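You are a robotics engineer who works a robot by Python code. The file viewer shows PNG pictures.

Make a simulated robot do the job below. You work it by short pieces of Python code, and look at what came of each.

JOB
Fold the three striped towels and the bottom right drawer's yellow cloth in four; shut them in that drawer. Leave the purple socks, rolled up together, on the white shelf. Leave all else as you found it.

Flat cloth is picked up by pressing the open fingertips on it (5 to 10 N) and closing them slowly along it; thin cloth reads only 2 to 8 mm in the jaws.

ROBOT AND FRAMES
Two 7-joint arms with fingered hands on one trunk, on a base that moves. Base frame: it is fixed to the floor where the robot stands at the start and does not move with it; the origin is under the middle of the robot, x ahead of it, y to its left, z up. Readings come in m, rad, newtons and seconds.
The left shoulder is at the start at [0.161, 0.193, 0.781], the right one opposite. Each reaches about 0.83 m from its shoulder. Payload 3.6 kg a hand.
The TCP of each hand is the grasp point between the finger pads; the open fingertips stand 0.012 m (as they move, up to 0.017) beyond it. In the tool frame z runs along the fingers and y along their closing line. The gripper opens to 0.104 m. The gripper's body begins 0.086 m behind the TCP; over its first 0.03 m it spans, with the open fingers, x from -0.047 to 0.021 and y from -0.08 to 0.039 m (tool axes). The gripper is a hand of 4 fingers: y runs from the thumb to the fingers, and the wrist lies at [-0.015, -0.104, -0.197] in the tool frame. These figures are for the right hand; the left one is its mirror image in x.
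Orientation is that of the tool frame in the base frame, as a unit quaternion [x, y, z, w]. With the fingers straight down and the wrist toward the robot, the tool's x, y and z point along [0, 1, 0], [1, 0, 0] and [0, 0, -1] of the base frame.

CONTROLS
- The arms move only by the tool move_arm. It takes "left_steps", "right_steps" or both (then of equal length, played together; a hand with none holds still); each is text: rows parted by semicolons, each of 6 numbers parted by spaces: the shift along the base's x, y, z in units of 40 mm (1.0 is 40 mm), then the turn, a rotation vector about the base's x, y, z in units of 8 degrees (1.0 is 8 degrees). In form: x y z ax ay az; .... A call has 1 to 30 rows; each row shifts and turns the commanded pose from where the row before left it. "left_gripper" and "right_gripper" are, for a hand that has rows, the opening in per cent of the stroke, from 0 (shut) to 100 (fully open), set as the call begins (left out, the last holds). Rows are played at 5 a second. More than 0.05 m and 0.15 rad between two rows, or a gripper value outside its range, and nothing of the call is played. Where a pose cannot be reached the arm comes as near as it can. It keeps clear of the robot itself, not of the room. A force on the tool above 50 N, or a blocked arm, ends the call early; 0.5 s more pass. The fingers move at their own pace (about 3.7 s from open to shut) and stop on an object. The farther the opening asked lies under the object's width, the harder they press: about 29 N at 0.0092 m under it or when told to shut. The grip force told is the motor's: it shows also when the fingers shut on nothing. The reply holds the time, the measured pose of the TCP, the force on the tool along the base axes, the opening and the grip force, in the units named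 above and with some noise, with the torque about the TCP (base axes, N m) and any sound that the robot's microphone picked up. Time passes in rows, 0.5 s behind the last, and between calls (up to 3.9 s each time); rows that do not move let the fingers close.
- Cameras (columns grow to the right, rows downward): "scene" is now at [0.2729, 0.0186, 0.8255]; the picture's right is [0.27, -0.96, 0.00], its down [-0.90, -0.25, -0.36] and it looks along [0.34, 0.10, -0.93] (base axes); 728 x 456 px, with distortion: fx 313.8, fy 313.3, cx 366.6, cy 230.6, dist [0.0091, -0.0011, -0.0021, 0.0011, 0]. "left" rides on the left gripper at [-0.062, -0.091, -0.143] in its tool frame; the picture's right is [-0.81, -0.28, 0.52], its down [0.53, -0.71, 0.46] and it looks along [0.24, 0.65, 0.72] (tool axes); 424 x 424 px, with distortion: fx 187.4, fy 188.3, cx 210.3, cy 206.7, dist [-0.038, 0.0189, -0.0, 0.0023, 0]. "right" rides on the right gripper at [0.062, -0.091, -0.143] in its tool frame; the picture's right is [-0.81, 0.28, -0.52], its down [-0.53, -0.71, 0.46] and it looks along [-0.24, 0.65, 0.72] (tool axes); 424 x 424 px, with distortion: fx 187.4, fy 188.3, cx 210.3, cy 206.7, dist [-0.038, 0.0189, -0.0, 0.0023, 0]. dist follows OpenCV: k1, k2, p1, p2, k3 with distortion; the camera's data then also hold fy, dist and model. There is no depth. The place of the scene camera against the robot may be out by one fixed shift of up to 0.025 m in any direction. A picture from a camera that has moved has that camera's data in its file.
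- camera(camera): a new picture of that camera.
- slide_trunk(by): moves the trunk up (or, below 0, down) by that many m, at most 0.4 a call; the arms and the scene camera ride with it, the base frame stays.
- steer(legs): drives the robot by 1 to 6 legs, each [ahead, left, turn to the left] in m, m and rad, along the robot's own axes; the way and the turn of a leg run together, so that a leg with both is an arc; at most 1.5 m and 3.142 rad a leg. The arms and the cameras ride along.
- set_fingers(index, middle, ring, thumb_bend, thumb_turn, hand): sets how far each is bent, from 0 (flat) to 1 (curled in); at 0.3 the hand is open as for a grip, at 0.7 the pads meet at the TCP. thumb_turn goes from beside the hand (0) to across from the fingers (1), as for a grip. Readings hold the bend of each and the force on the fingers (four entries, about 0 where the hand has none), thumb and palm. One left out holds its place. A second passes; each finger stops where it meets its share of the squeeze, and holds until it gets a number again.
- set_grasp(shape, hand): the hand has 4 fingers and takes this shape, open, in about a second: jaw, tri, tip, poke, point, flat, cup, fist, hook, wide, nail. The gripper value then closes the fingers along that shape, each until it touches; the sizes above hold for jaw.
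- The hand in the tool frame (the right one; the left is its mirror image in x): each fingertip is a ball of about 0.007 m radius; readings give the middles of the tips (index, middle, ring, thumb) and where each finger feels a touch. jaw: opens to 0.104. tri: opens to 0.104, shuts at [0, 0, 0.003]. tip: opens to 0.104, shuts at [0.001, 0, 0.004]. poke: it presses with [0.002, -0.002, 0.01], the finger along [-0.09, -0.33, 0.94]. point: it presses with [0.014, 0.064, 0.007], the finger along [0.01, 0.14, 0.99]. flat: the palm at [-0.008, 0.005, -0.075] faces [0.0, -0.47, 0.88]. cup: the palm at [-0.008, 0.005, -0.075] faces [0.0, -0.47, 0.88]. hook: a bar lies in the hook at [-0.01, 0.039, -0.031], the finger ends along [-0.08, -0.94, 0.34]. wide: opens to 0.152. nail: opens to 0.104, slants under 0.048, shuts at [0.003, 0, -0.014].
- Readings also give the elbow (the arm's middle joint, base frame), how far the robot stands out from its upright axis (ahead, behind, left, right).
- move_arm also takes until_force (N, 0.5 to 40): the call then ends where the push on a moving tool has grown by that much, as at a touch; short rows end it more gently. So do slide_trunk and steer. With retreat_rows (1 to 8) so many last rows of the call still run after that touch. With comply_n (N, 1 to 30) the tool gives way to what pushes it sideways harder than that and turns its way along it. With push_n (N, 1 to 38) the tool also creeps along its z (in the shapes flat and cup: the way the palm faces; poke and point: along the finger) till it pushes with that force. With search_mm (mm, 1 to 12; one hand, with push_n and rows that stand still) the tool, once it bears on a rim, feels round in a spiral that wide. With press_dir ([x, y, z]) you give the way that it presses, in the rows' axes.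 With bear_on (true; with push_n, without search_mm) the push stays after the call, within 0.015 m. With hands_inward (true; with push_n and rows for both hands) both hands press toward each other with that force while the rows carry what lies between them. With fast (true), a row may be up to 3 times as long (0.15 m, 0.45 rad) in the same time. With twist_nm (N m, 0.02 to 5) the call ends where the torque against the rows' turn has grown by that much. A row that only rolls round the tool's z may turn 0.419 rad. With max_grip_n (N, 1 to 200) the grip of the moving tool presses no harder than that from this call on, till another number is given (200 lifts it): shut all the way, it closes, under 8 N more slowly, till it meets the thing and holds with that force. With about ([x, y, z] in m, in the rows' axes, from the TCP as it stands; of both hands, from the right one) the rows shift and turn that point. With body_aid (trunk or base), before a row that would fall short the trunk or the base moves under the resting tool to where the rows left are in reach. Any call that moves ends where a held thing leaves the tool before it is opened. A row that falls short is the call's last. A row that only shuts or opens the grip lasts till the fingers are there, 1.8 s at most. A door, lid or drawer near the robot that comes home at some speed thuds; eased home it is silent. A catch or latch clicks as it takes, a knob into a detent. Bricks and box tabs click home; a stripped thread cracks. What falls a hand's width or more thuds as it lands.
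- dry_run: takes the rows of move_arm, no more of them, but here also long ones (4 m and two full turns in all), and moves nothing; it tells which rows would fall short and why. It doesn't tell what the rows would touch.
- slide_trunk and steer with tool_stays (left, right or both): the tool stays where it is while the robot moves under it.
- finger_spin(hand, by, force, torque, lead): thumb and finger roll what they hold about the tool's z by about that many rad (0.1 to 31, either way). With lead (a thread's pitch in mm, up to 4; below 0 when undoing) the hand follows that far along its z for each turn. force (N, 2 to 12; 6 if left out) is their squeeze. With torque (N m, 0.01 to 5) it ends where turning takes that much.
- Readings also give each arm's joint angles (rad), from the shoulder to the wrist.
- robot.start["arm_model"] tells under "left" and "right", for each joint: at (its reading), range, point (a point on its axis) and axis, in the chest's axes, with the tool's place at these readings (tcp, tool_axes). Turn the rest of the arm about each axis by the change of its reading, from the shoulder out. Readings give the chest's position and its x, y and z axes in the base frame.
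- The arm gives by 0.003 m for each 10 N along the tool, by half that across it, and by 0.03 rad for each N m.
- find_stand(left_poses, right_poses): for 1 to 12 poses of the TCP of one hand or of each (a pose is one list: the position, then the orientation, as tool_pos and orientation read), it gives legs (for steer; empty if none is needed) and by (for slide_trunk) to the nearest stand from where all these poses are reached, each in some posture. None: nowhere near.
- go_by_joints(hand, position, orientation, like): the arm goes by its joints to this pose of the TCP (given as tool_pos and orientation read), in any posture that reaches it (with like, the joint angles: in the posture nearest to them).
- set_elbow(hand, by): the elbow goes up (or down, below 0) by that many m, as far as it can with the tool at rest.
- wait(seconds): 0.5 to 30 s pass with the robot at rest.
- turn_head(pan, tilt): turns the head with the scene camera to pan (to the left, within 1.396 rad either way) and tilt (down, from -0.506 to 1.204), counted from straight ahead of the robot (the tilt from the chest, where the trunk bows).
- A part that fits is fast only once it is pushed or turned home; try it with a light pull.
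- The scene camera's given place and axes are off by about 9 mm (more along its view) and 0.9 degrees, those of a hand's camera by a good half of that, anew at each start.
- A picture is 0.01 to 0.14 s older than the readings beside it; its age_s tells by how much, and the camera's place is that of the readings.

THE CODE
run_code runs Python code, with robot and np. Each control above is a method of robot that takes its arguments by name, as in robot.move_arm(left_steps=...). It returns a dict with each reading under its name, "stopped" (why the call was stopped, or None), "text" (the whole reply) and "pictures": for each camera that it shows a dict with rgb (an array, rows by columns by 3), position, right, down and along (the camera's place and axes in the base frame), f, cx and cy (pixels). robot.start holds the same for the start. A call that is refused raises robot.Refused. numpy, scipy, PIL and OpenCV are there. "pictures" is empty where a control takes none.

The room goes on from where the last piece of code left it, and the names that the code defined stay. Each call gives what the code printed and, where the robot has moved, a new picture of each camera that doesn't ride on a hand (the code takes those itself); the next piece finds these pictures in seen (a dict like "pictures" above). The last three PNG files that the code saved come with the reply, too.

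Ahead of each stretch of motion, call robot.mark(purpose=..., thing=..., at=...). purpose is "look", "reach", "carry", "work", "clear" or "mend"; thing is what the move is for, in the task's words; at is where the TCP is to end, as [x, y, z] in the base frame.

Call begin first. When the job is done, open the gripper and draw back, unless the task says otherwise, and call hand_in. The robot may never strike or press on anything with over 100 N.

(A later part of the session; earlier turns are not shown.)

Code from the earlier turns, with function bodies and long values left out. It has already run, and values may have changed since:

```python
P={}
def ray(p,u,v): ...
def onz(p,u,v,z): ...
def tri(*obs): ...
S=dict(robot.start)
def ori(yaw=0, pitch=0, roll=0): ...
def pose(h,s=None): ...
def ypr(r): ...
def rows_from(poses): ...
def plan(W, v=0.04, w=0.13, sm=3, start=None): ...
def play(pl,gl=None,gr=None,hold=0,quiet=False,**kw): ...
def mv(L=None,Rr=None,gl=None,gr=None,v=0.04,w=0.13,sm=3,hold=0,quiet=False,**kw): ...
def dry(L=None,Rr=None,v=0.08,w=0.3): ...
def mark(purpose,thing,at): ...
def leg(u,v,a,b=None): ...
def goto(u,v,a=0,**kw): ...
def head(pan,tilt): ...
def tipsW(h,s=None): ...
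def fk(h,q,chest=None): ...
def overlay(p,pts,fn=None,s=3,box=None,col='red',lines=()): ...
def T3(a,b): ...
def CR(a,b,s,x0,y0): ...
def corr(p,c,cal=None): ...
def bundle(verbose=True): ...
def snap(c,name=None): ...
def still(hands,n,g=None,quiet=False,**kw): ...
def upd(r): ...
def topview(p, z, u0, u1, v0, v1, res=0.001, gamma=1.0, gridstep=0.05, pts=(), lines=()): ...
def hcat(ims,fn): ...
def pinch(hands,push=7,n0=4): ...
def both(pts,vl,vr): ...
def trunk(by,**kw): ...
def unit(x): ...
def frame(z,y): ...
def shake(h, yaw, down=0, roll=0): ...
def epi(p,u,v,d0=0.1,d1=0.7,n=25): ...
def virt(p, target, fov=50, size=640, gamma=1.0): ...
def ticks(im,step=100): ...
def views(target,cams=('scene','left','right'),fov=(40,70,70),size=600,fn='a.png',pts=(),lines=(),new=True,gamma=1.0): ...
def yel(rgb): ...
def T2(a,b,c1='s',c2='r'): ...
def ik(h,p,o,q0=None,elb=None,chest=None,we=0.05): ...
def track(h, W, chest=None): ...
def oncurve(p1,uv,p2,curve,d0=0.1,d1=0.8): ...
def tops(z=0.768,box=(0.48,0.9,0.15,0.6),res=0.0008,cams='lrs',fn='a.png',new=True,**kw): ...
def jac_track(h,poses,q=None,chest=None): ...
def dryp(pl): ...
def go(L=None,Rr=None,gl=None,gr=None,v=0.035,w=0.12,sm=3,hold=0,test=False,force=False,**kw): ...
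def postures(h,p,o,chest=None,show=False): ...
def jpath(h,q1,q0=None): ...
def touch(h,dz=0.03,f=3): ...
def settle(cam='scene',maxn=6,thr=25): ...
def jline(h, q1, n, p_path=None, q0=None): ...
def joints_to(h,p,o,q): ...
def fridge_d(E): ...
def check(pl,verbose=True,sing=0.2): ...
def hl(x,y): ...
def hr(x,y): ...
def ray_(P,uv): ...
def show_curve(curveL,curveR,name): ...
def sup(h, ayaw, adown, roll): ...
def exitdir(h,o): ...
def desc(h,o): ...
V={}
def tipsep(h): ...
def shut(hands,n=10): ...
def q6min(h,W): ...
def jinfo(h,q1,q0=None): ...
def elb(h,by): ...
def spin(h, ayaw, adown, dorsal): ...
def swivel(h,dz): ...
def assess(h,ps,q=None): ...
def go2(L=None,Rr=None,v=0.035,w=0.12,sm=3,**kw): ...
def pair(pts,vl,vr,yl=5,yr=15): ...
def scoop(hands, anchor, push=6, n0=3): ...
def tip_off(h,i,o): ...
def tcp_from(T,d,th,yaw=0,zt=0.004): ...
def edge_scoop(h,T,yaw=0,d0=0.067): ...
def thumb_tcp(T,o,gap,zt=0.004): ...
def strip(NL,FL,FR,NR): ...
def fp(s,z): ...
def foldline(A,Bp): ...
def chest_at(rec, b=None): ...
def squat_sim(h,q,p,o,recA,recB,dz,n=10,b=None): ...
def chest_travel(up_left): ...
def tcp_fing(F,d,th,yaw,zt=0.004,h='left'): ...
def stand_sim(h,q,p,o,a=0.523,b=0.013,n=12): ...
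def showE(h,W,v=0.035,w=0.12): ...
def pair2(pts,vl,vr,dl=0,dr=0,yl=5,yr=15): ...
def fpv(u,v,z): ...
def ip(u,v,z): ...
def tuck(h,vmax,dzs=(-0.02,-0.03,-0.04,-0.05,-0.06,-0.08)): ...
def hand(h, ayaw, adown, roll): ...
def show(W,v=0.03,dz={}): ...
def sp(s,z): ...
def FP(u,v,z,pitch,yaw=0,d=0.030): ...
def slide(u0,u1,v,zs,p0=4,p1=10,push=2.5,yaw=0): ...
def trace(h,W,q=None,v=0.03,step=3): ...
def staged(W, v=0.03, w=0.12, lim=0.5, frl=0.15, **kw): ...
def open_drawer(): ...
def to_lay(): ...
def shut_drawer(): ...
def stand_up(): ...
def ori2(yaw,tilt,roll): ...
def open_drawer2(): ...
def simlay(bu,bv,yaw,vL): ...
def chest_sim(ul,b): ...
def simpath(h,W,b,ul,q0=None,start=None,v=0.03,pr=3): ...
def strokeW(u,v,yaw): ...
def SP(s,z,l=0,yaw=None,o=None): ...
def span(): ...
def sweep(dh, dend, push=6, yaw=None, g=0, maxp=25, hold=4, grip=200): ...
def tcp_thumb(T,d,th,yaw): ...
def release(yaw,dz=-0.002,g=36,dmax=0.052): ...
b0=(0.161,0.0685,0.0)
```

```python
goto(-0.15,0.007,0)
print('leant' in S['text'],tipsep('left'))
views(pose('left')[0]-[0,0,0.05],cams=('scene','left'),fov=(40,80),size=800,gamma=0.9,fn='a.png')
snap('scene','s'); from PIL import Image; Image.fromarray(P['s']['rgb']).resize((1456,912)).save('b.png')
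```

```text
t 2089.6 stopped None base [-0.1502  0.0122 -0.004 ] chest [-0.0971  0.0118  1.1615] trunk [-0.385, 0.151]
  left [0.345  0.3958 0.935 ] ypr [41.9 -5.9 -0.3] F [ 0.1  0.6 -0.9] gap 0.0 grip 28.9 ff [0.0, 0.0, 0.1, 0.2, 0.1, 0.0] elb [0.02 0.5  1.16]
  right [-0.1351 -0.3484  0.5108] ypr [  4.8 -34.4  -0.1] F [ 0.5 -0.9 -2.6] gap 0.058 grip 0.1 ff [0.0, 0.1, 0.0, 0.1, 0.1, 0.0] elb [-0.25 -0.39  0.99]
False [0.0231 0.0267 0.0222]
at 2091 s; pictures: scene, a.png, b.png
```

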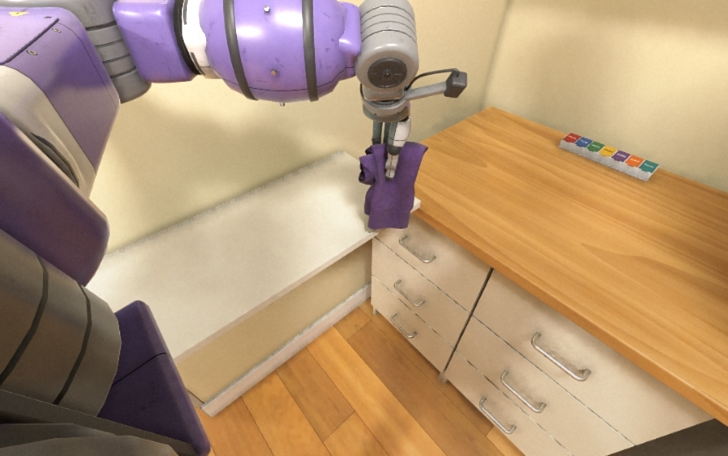

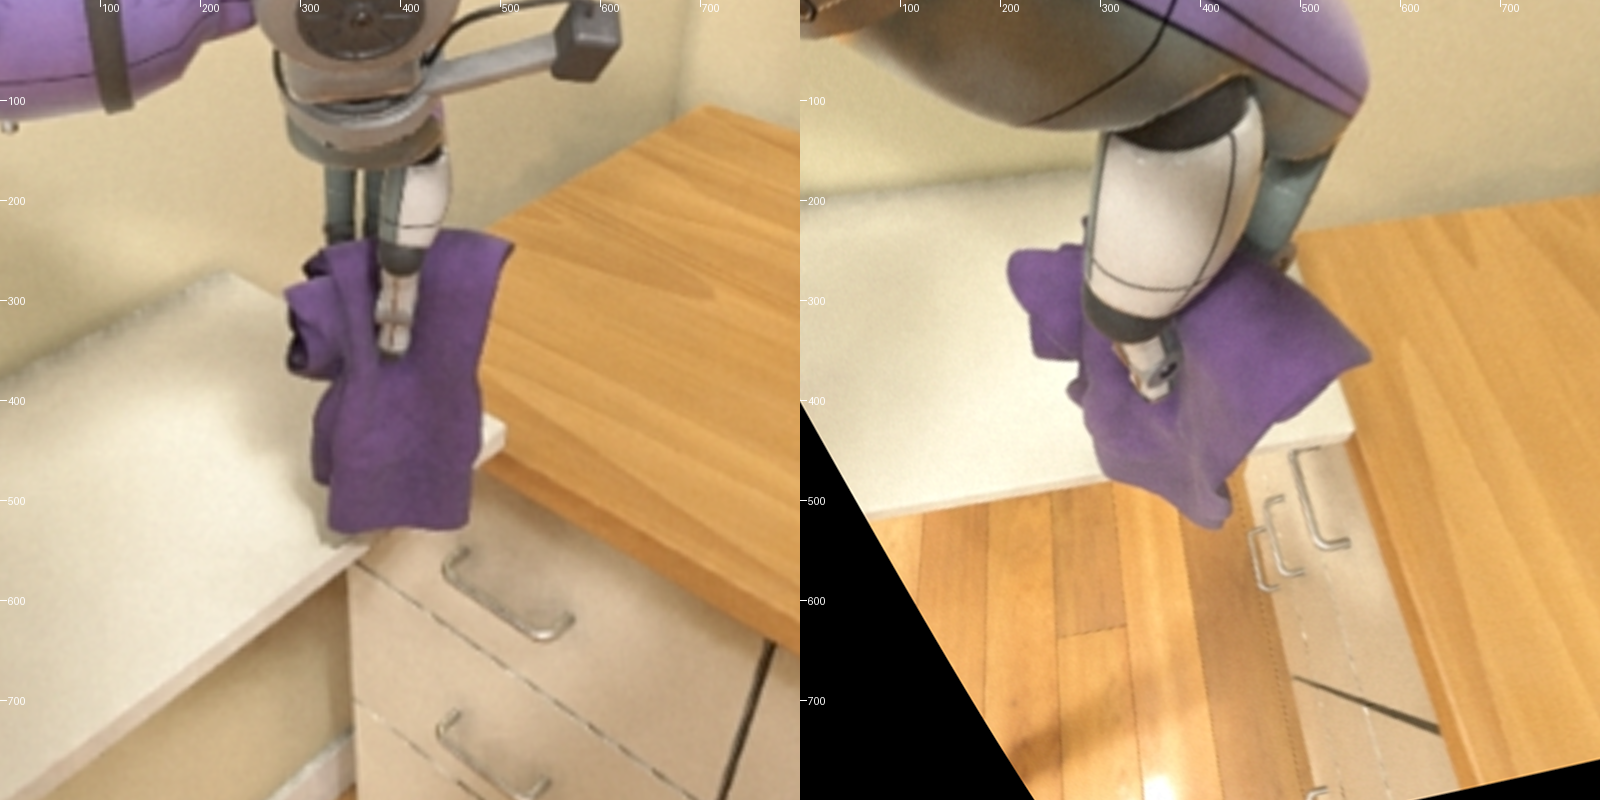

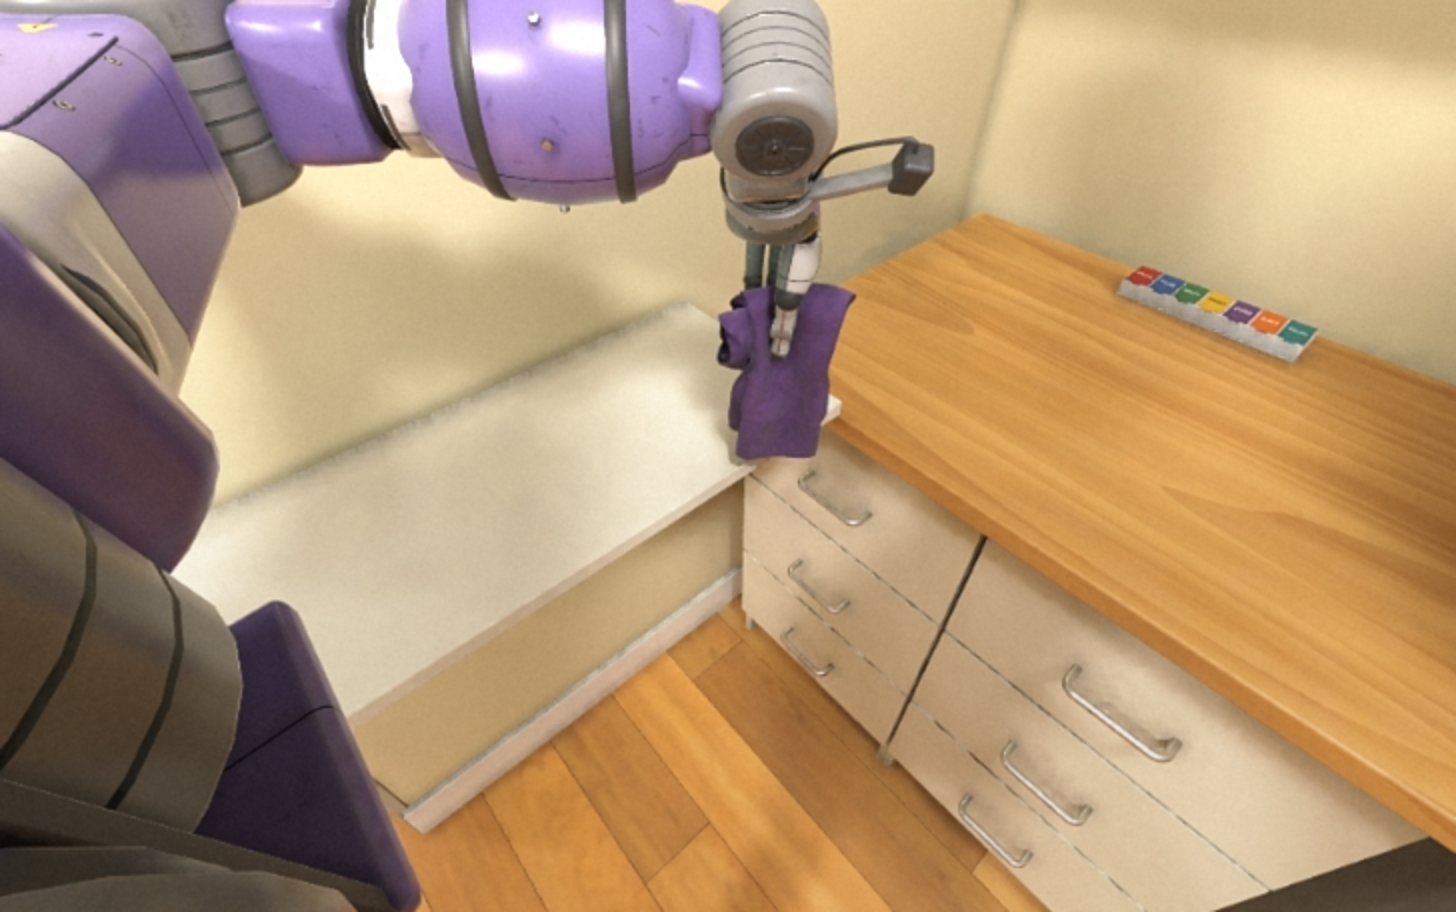

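```python
yw=32; a=np.array([np.cos(np.radians(yw)),np.sin(np.radians(yw)),0]); C=np.array([0.255,0.495,0])
mark('carry','rolled purple socks to the white shelf',C+a*0.035+[0,0,0.838])
W=[(C+a*0.085+[0,0,0.935],ori(yw,-6)),(C+a*0.065+[0,0,0.912],ori(yw,-8)),(C+a*0.03+[0,0,0.888],ori(yw,-11)),(C+[0,0,0.868],ori(yw,-14))]
print(go(L=W+[(C+a*0.035+[0,0,0.838],ori(yw,-34))],test=True))
go(L=W,v=[0.03,0.016,0.014,0.012],w=0.1)
print('leant' in S['text'],tipsep('left'))
views(pose('left')[0]-[0,0,0.03],cams=('scene','left'),fov=(26,70),size=900,gamma=0.7,fn='a.png')
```

```text
l q [ 2.04  1.33 -1.83  1.31  1.61 -1.24  0.53] |q6|>1.11 m j4 0.56 elb [0.02 0.5  1.14] vmax 0.52 zmin 1.14 
test True True
True
  l q [ 2.09  1.66 -1.8   1.89  1.18 -1.1   0.9 ] |q6|>1.10 m j4 0.56 elb [-0.08  0.52  1.15] vmax 0.52 zmin 1.15 
t 2094.4 stopped None base [-0.1502  0.0122 -0.004 ] chest [-0.0966  0.0118  1.1614] trunk [-0.385, 0.151]
  left [0.2554 0.4952 0.8677] ypr [ 31.9 -14.1   0.1] F [ 0.2  1.  -1.1] gap 0.0 grip 29.3 ff [0.1, 0.0, 0.0, 0.0, 0.0, 0.1] elb [-0.08  0.52  1.15]
False [0.0248 0.0261 0.0226]
at 2095 s; pictures: scene, a.png
```

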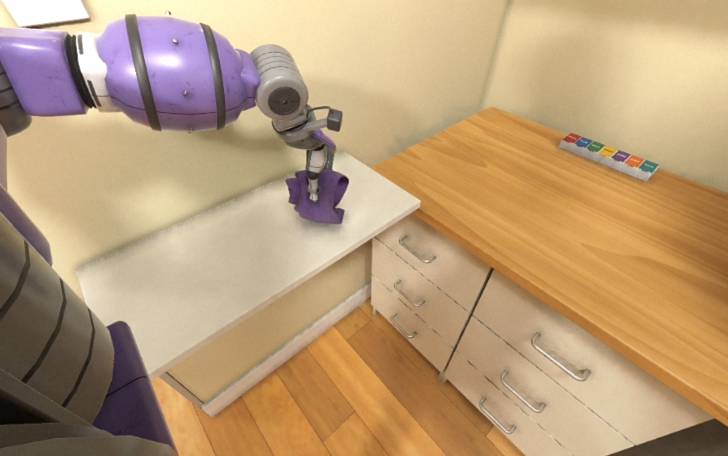

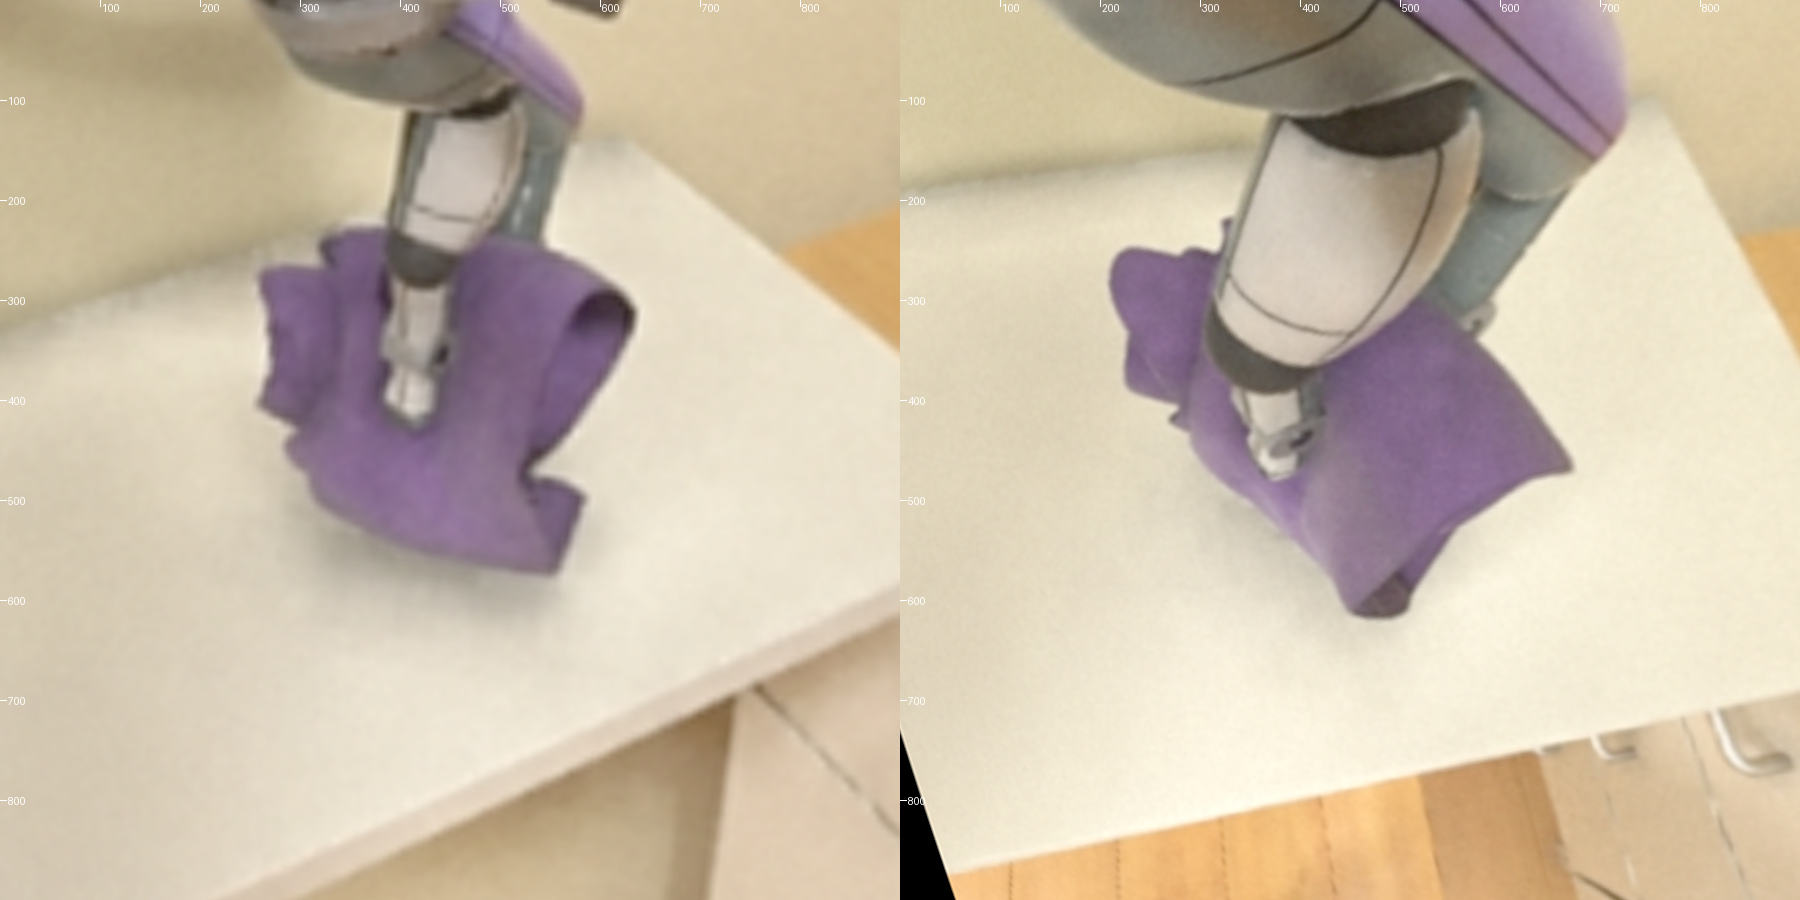

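```python
def sl(p): d=np.array(p)-C; return np.round([d@a, d@np.array([-a[1],a[0],0]), p[2]],3)
print('tail corner',sl(onz(V['s'],585,497,0.807)),sl(onz(V['s'],545,478,0.81)))
for a_,b_ in [((555,573),(455,612)),((555,573),(508,610)),((635,312),(673,468)),((262,405),(228,388)),((262,268),(212,255))]:
    r=tri((V['s'],*a_),(V['l'],*b_)); print(sl(r[0]),r[1])
print([sl(t) for t in tipsW('left')])
print('switch', [snap('scene','s') is None], )
for xy in [(88,20),(15,26)]:
    d=ray(P['s'],*xy) if 'ray' in globals() else None
    print(d)
```

```text
tail corner [ 0.031 -0.035  0.807] [ 0.031 -0.021  0.81 ]
[-0.03  -0.044  0.83 ] [0.0069, 0.0069]
[-0.018 -0.047  0.819] [0.0002, 0.0002]
[ 0.01  -0.056  0.905] [0.0001, 0.0001]
[-0.042  0.042  0.871] [0.0005, 0.0005]
[-0.029  0.047  0.912] [0.0005, 0.0005]
[array([ 0.002, -0.006,  0.863]), array([0.003, 0.012, 0.862]), array([0.001, 0.027, 0.868]), array([-0.022,  0.003,  0.869])]
switch [False]
(array([0.0121, 0.0857, 1.2461]), array([ 0.0787,  0.9819, -0.172 ]))
(array([0.0121, 0.0857, 1.2461]), array([-0.0395,  0.9852, -0.1669]))
at 2095 s; pictures: none, as the robot has not moved
```

```python
W=[(C+a*0.004+[0,0,0.855],ori(yw,-30)),(C+a*0.016+[0,0,0.834],ori(yw,-44))]
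go(L=W,v=0.008,w=0.09,until_force=4)
print('leant' in S['text'],tipsep('left'),[sl(t) for t in tipsW('left')])
views(pose('left')[0]-[0,0,0.0],cams=('scene','left'),fov=(24,66),size=900,gamma=0.7,fn='a.png')
```

```text
l q [ 1.94  1.27 -1.73  1.18  1.7  -1.39  0.45] |q6|>1.11 m j6 0.62 elb [0.04 0.49 1.13] vmax 0.52 zmin 1.13 
t 2096.8 stopped None base [-0.1502  0.0122 -0.004 ] chest [-0.0965  0.0118  1.1615] trunk [-0.385, 0.151]
  left [0.2687 0.5035 0.8336] ypr [ 32.  -43.8   0.1] F [-1.2  0.6 -1.6] gap 0.0 grip 29.3 ff [0.0, 0.0, 0.0, 0.0, 0.0, 0.0] elb [0.04 0.49 1.14]
False [0.0223 0.0252 0.0207] [array([ 0.014, -0.006,  0.83 ]), array([0.016, 0.012, 0.828]), array([0.016, 0.028, 0.834]), array([-0.002,  0.002,  0.846])]
at 2097 s; pictures: scene, a.png
```

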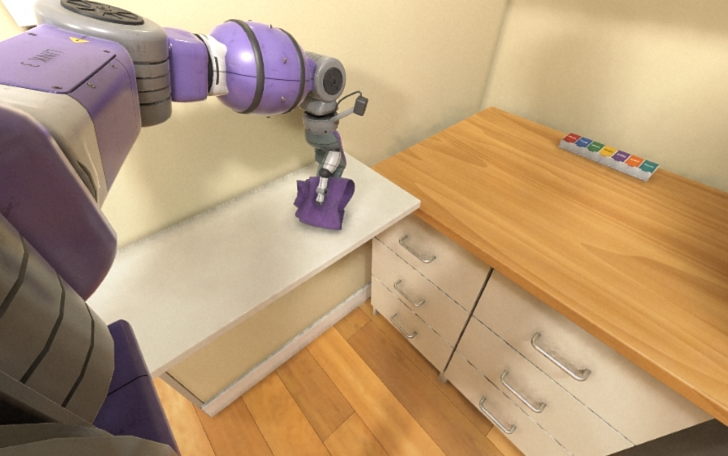

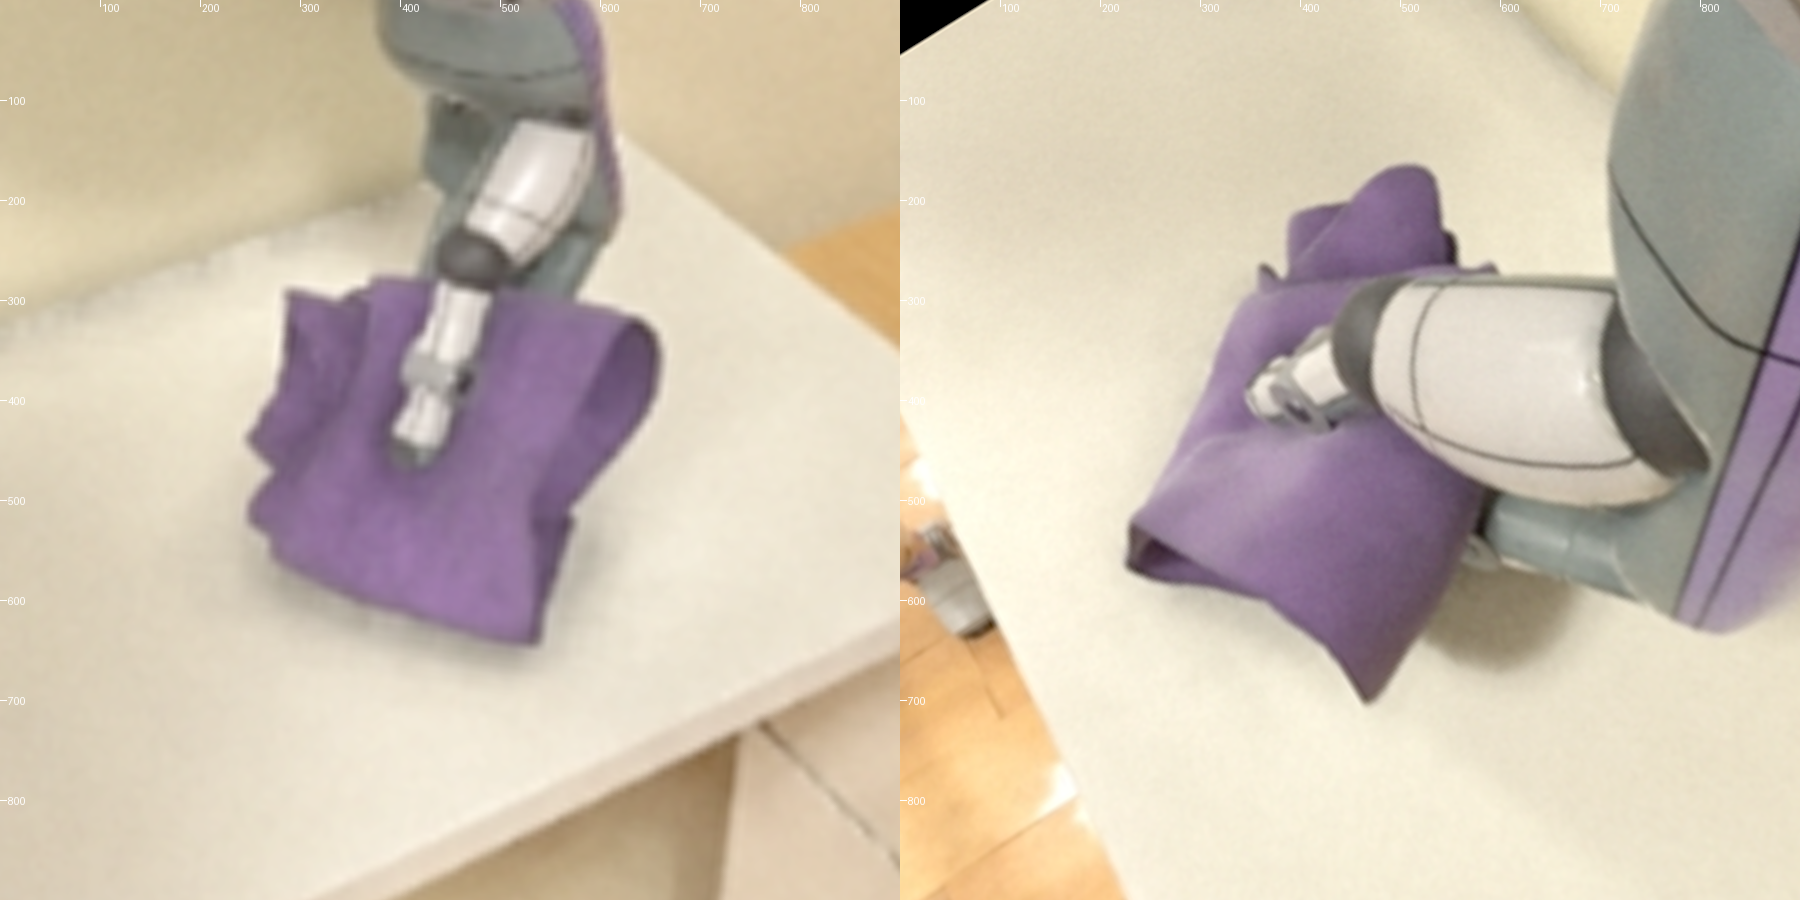

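```python
print('tail corner',sl(onz(V['s'],573,515,0.807)), 'rear',sl(tri((V['s'],540,643),(V['l'],228,568))[0]),'top',sl(tri((V['s'],655,345),(V['l'],468,702))[0]))
mark('clear','rolled purple socks',C+a*0.05+[0,0,0.90])
p,o=pose('left'); M=o.as_matrix(); d=span(); T0=p-M[:,1]*d/2+M[:,2]*0.003; th=ypr(o)[1]; print(d,th,sl(T0),sl(tipsW('left')[3]))
ps=[(p,o)]; n=12; dmax=0.082; h0=d*np.sin(np.radians(-th))
for i in range(1,n+1):
    di=min(dmax,d+0.0056*max(0,i-1)); hh=h0+(0.012-h0)*i/n; t=-np.degrees(np.arcsin(hh/di))
    if i==1: t=th+3
    ps.append(tcp_thumb(T0+a*0.0007*i+[0,0,-0.006*i/n],di,t,yw))
print([round(ypr(x[1])[1]) for x in ps])
assert check({'left':ps}) and dryp({'left':ps})
play({'left':ps},gl=65,hold=1)
print('leant' in S['text'],[sl(t) for t in tipsW('left')])
views(C+a*0.01+[0,0,0.83],cams=('scene','left'),fov=(24,66),size=900,gamma=0.7,fn='a.png')
```

```text
tail corner [ 0.033 -0.034  0.807] rear [-0.027 -0.05   0.813] top [ 0.044 -0.055  0.872]
0.023784185922583034 -43.8 [ 0.005 -0.     0.84 ] [-0.002  0.002  0.846]
[-44, -41, -32, -26, -22, -18, -16, -14, -12, -11, -10, -9, -8]
  l q [ 2.02  1.54 -1.86  1.7   1.09 -0.88  0.95] |q6|>0.88 m j6 0.69 elb [-0.04  0.52  1.14] vmax 0.52 zmin 1.14 
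t 2100.7 stopped None base [-0.1502  0.0122 -0.004 ] chest [-0.0964  0.0118  1.1615] trunk [-0.385, 0.151]
  left [0.3016 0.5236 0.8308] ypr [32.  -8.6 -0.1] F [ 0.3  0.7 -0.6] gap 0.0673 grip 0.0 ff [0.0, 0.1, 0.0, 0.0, 0.1, 0.1] elb [-0.04  0.52  1.14]
False [array([ 0.094, -0.007,  0.821]), array([0.095, 0.01 , 0.821]), array([0.097, 0.027, 0.824]), array([ 0.013, -0.001,  0.833])]
at 2101 s; pictures: scene, a.png
```

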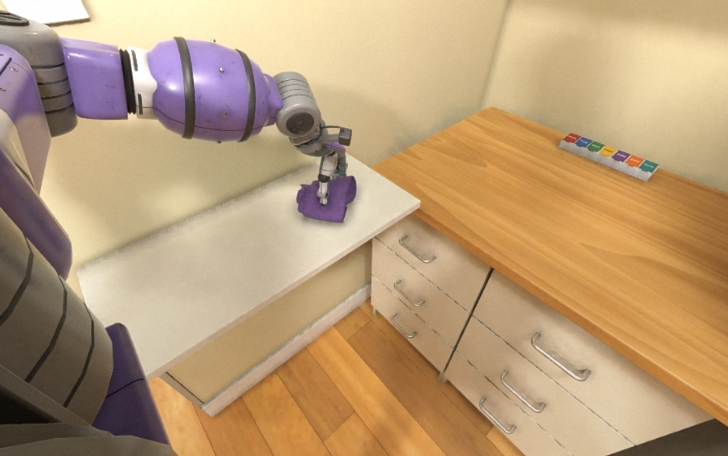

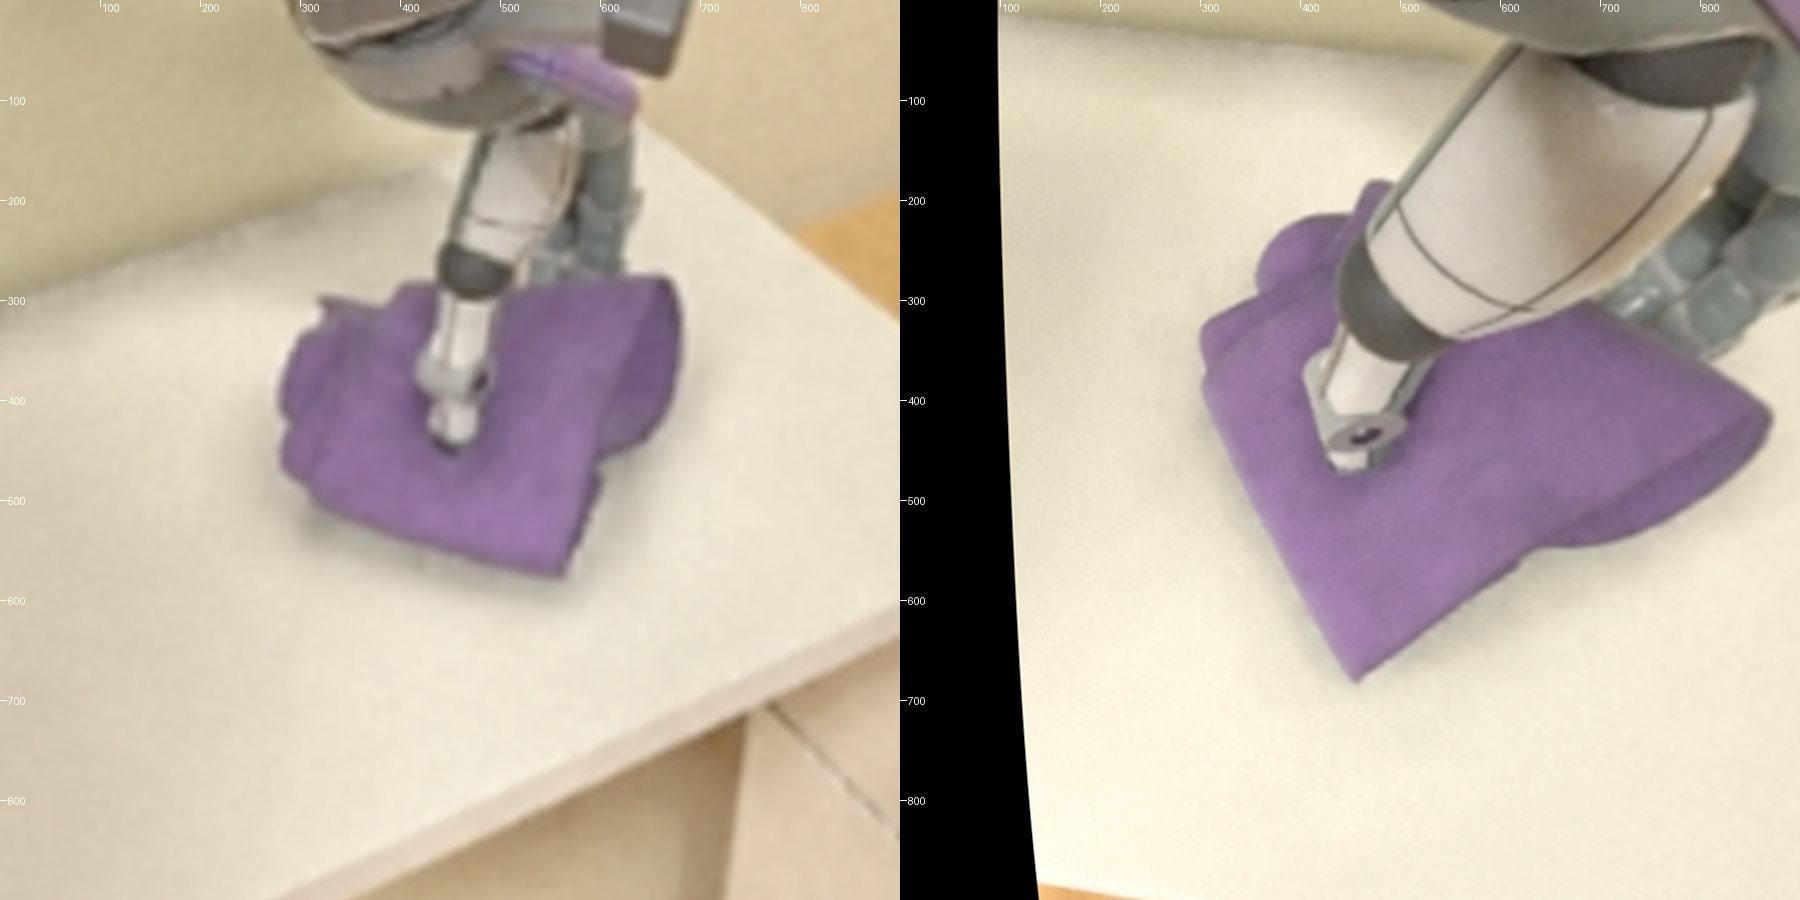

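```python
p=pose('left')[0]
go(L=[(p+a*0.004+[0,0,0.025],ori(yw,-7)),(p+a*0.008+[0,0,0.085],ori(yw,-3))],v=[0.007,0.016],w=0.1)
print('leant' in S['text'],[sl(t) for t in tipsW('left')])
views(C+a*0.025+[0,0,0.825],cams=('scene','left'),fov=(22,50),size=900,gamma=0.7,fn='a.png')
```

```text
l q [ 2.1   1.62 -1.69  1.82  1.09 -1.06  0.9 ] |q6|>0.89 m j4 0.70 elb [-0.07  0.52  1.15] vmax 0.52 zmin 1.14 
t 2103.3 stopped None base [-0.1502  0.0122 -0.004 ] chest [-0.0964  0.0118  1.1615] trunk [-0.385, 0.151]
  left [0.3087 0.5279 0.9157] ypr [32.  -3.1 -0.3] F [ 0.6  0.8 -1.1] gap 0.0658 grip 0.0 ff [0.0, 0.0, 0.1, 0.0, 0.0, 0.0] elb [-0.07  0.52  1.15]
False [array([ 0.103, -0.007,  0.91 ]), array([0.104, 0.01 , 0.909]), array([0.104, 0.028, 0.914]), array([ 0.022, -0.001,  0.914])]
at 2104 s; pictures: scene, a.png
```

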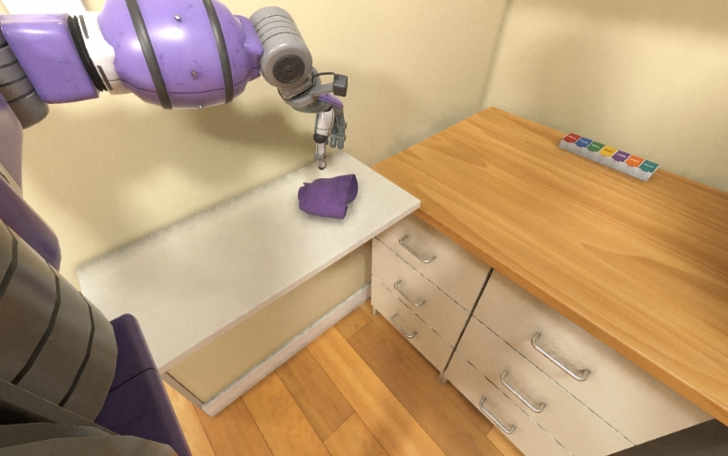

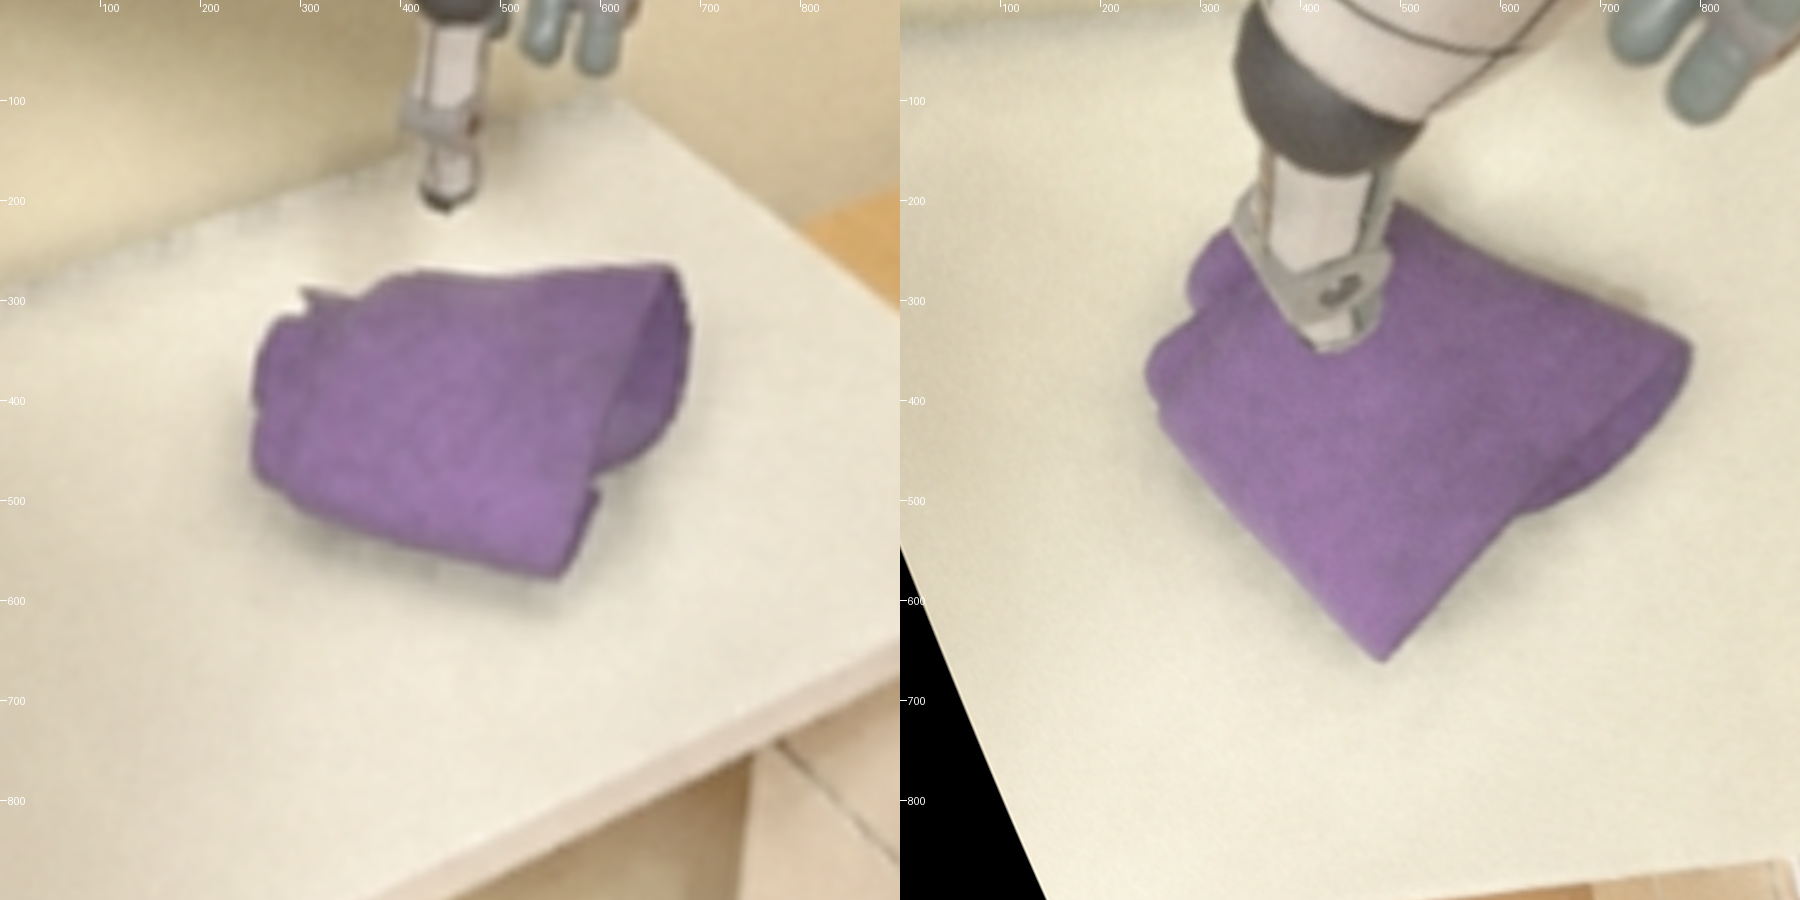

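```python
for a_,b_ in [((558,578),(482,660)),((672,265),(790,347)),((252,465),(247,372))]:
    r=tri((V['s'],*a_),(V['l'],*b_)); print(r[0].round(3),sl(r[0]),r[1])
mark('clear','rolled purple socks',(0.32,0.24,0.95))
W=[((0.315,0.44,0.95),ori(26,0)),((0.32,0.24,0.95),ori(14,4))]
go(L=W,gl=100,v=0.035,w=0.1)
print('leant' in S['text'])
views(C+a*0.03+[0,0,0.825],cams=('scene','left'),fov=(20,30),size=900,gamma=0.6,fn='a.png')
Image.fromarray(P['s']['rgb']).resize((1456,912)).save('b.png')
Image.fromarray(P['l']['rgb']).resize((848,848)).save('c.png')
```

```text
[0.279 0.456 0.816] [-0.001 -0.046  0.816] [0.0004, 0.0004]
[0.357 0.516 0.854] [ 0.097 -0.036  0.854] [0.0001, 0.0001]
[0.226 0.534 0.824] [-0.004  0.049  0.824] [0.0012, 0.0012]
  l q [ 2.08  1.18 -1.62  2.37  0.82 -1.45  1.49] |q6|>1.07 m j4 0.15 elb [0.07 0.48 1.15] vmax 0.52 zmin 1.15 
t 2106.3 stopped None base [-0.1502  0.0122 -0.004 ] chest [-0.0963  0.0117  1.1609] trunk [-0.385, 0.151]
  left [0.3208 0.2398 0.9503] ypr [14.1  4.3  0.4] F [ 1.1  0.8 -0.4] gap 0.103 grip 0.0 ff [0.0, 0.1, 0.0, 0.0, 0.0, 0.0] elb [0.07 0.48 1.16]
False
at 2106 s; pictures: scene, a.png, b.png, c.png
```

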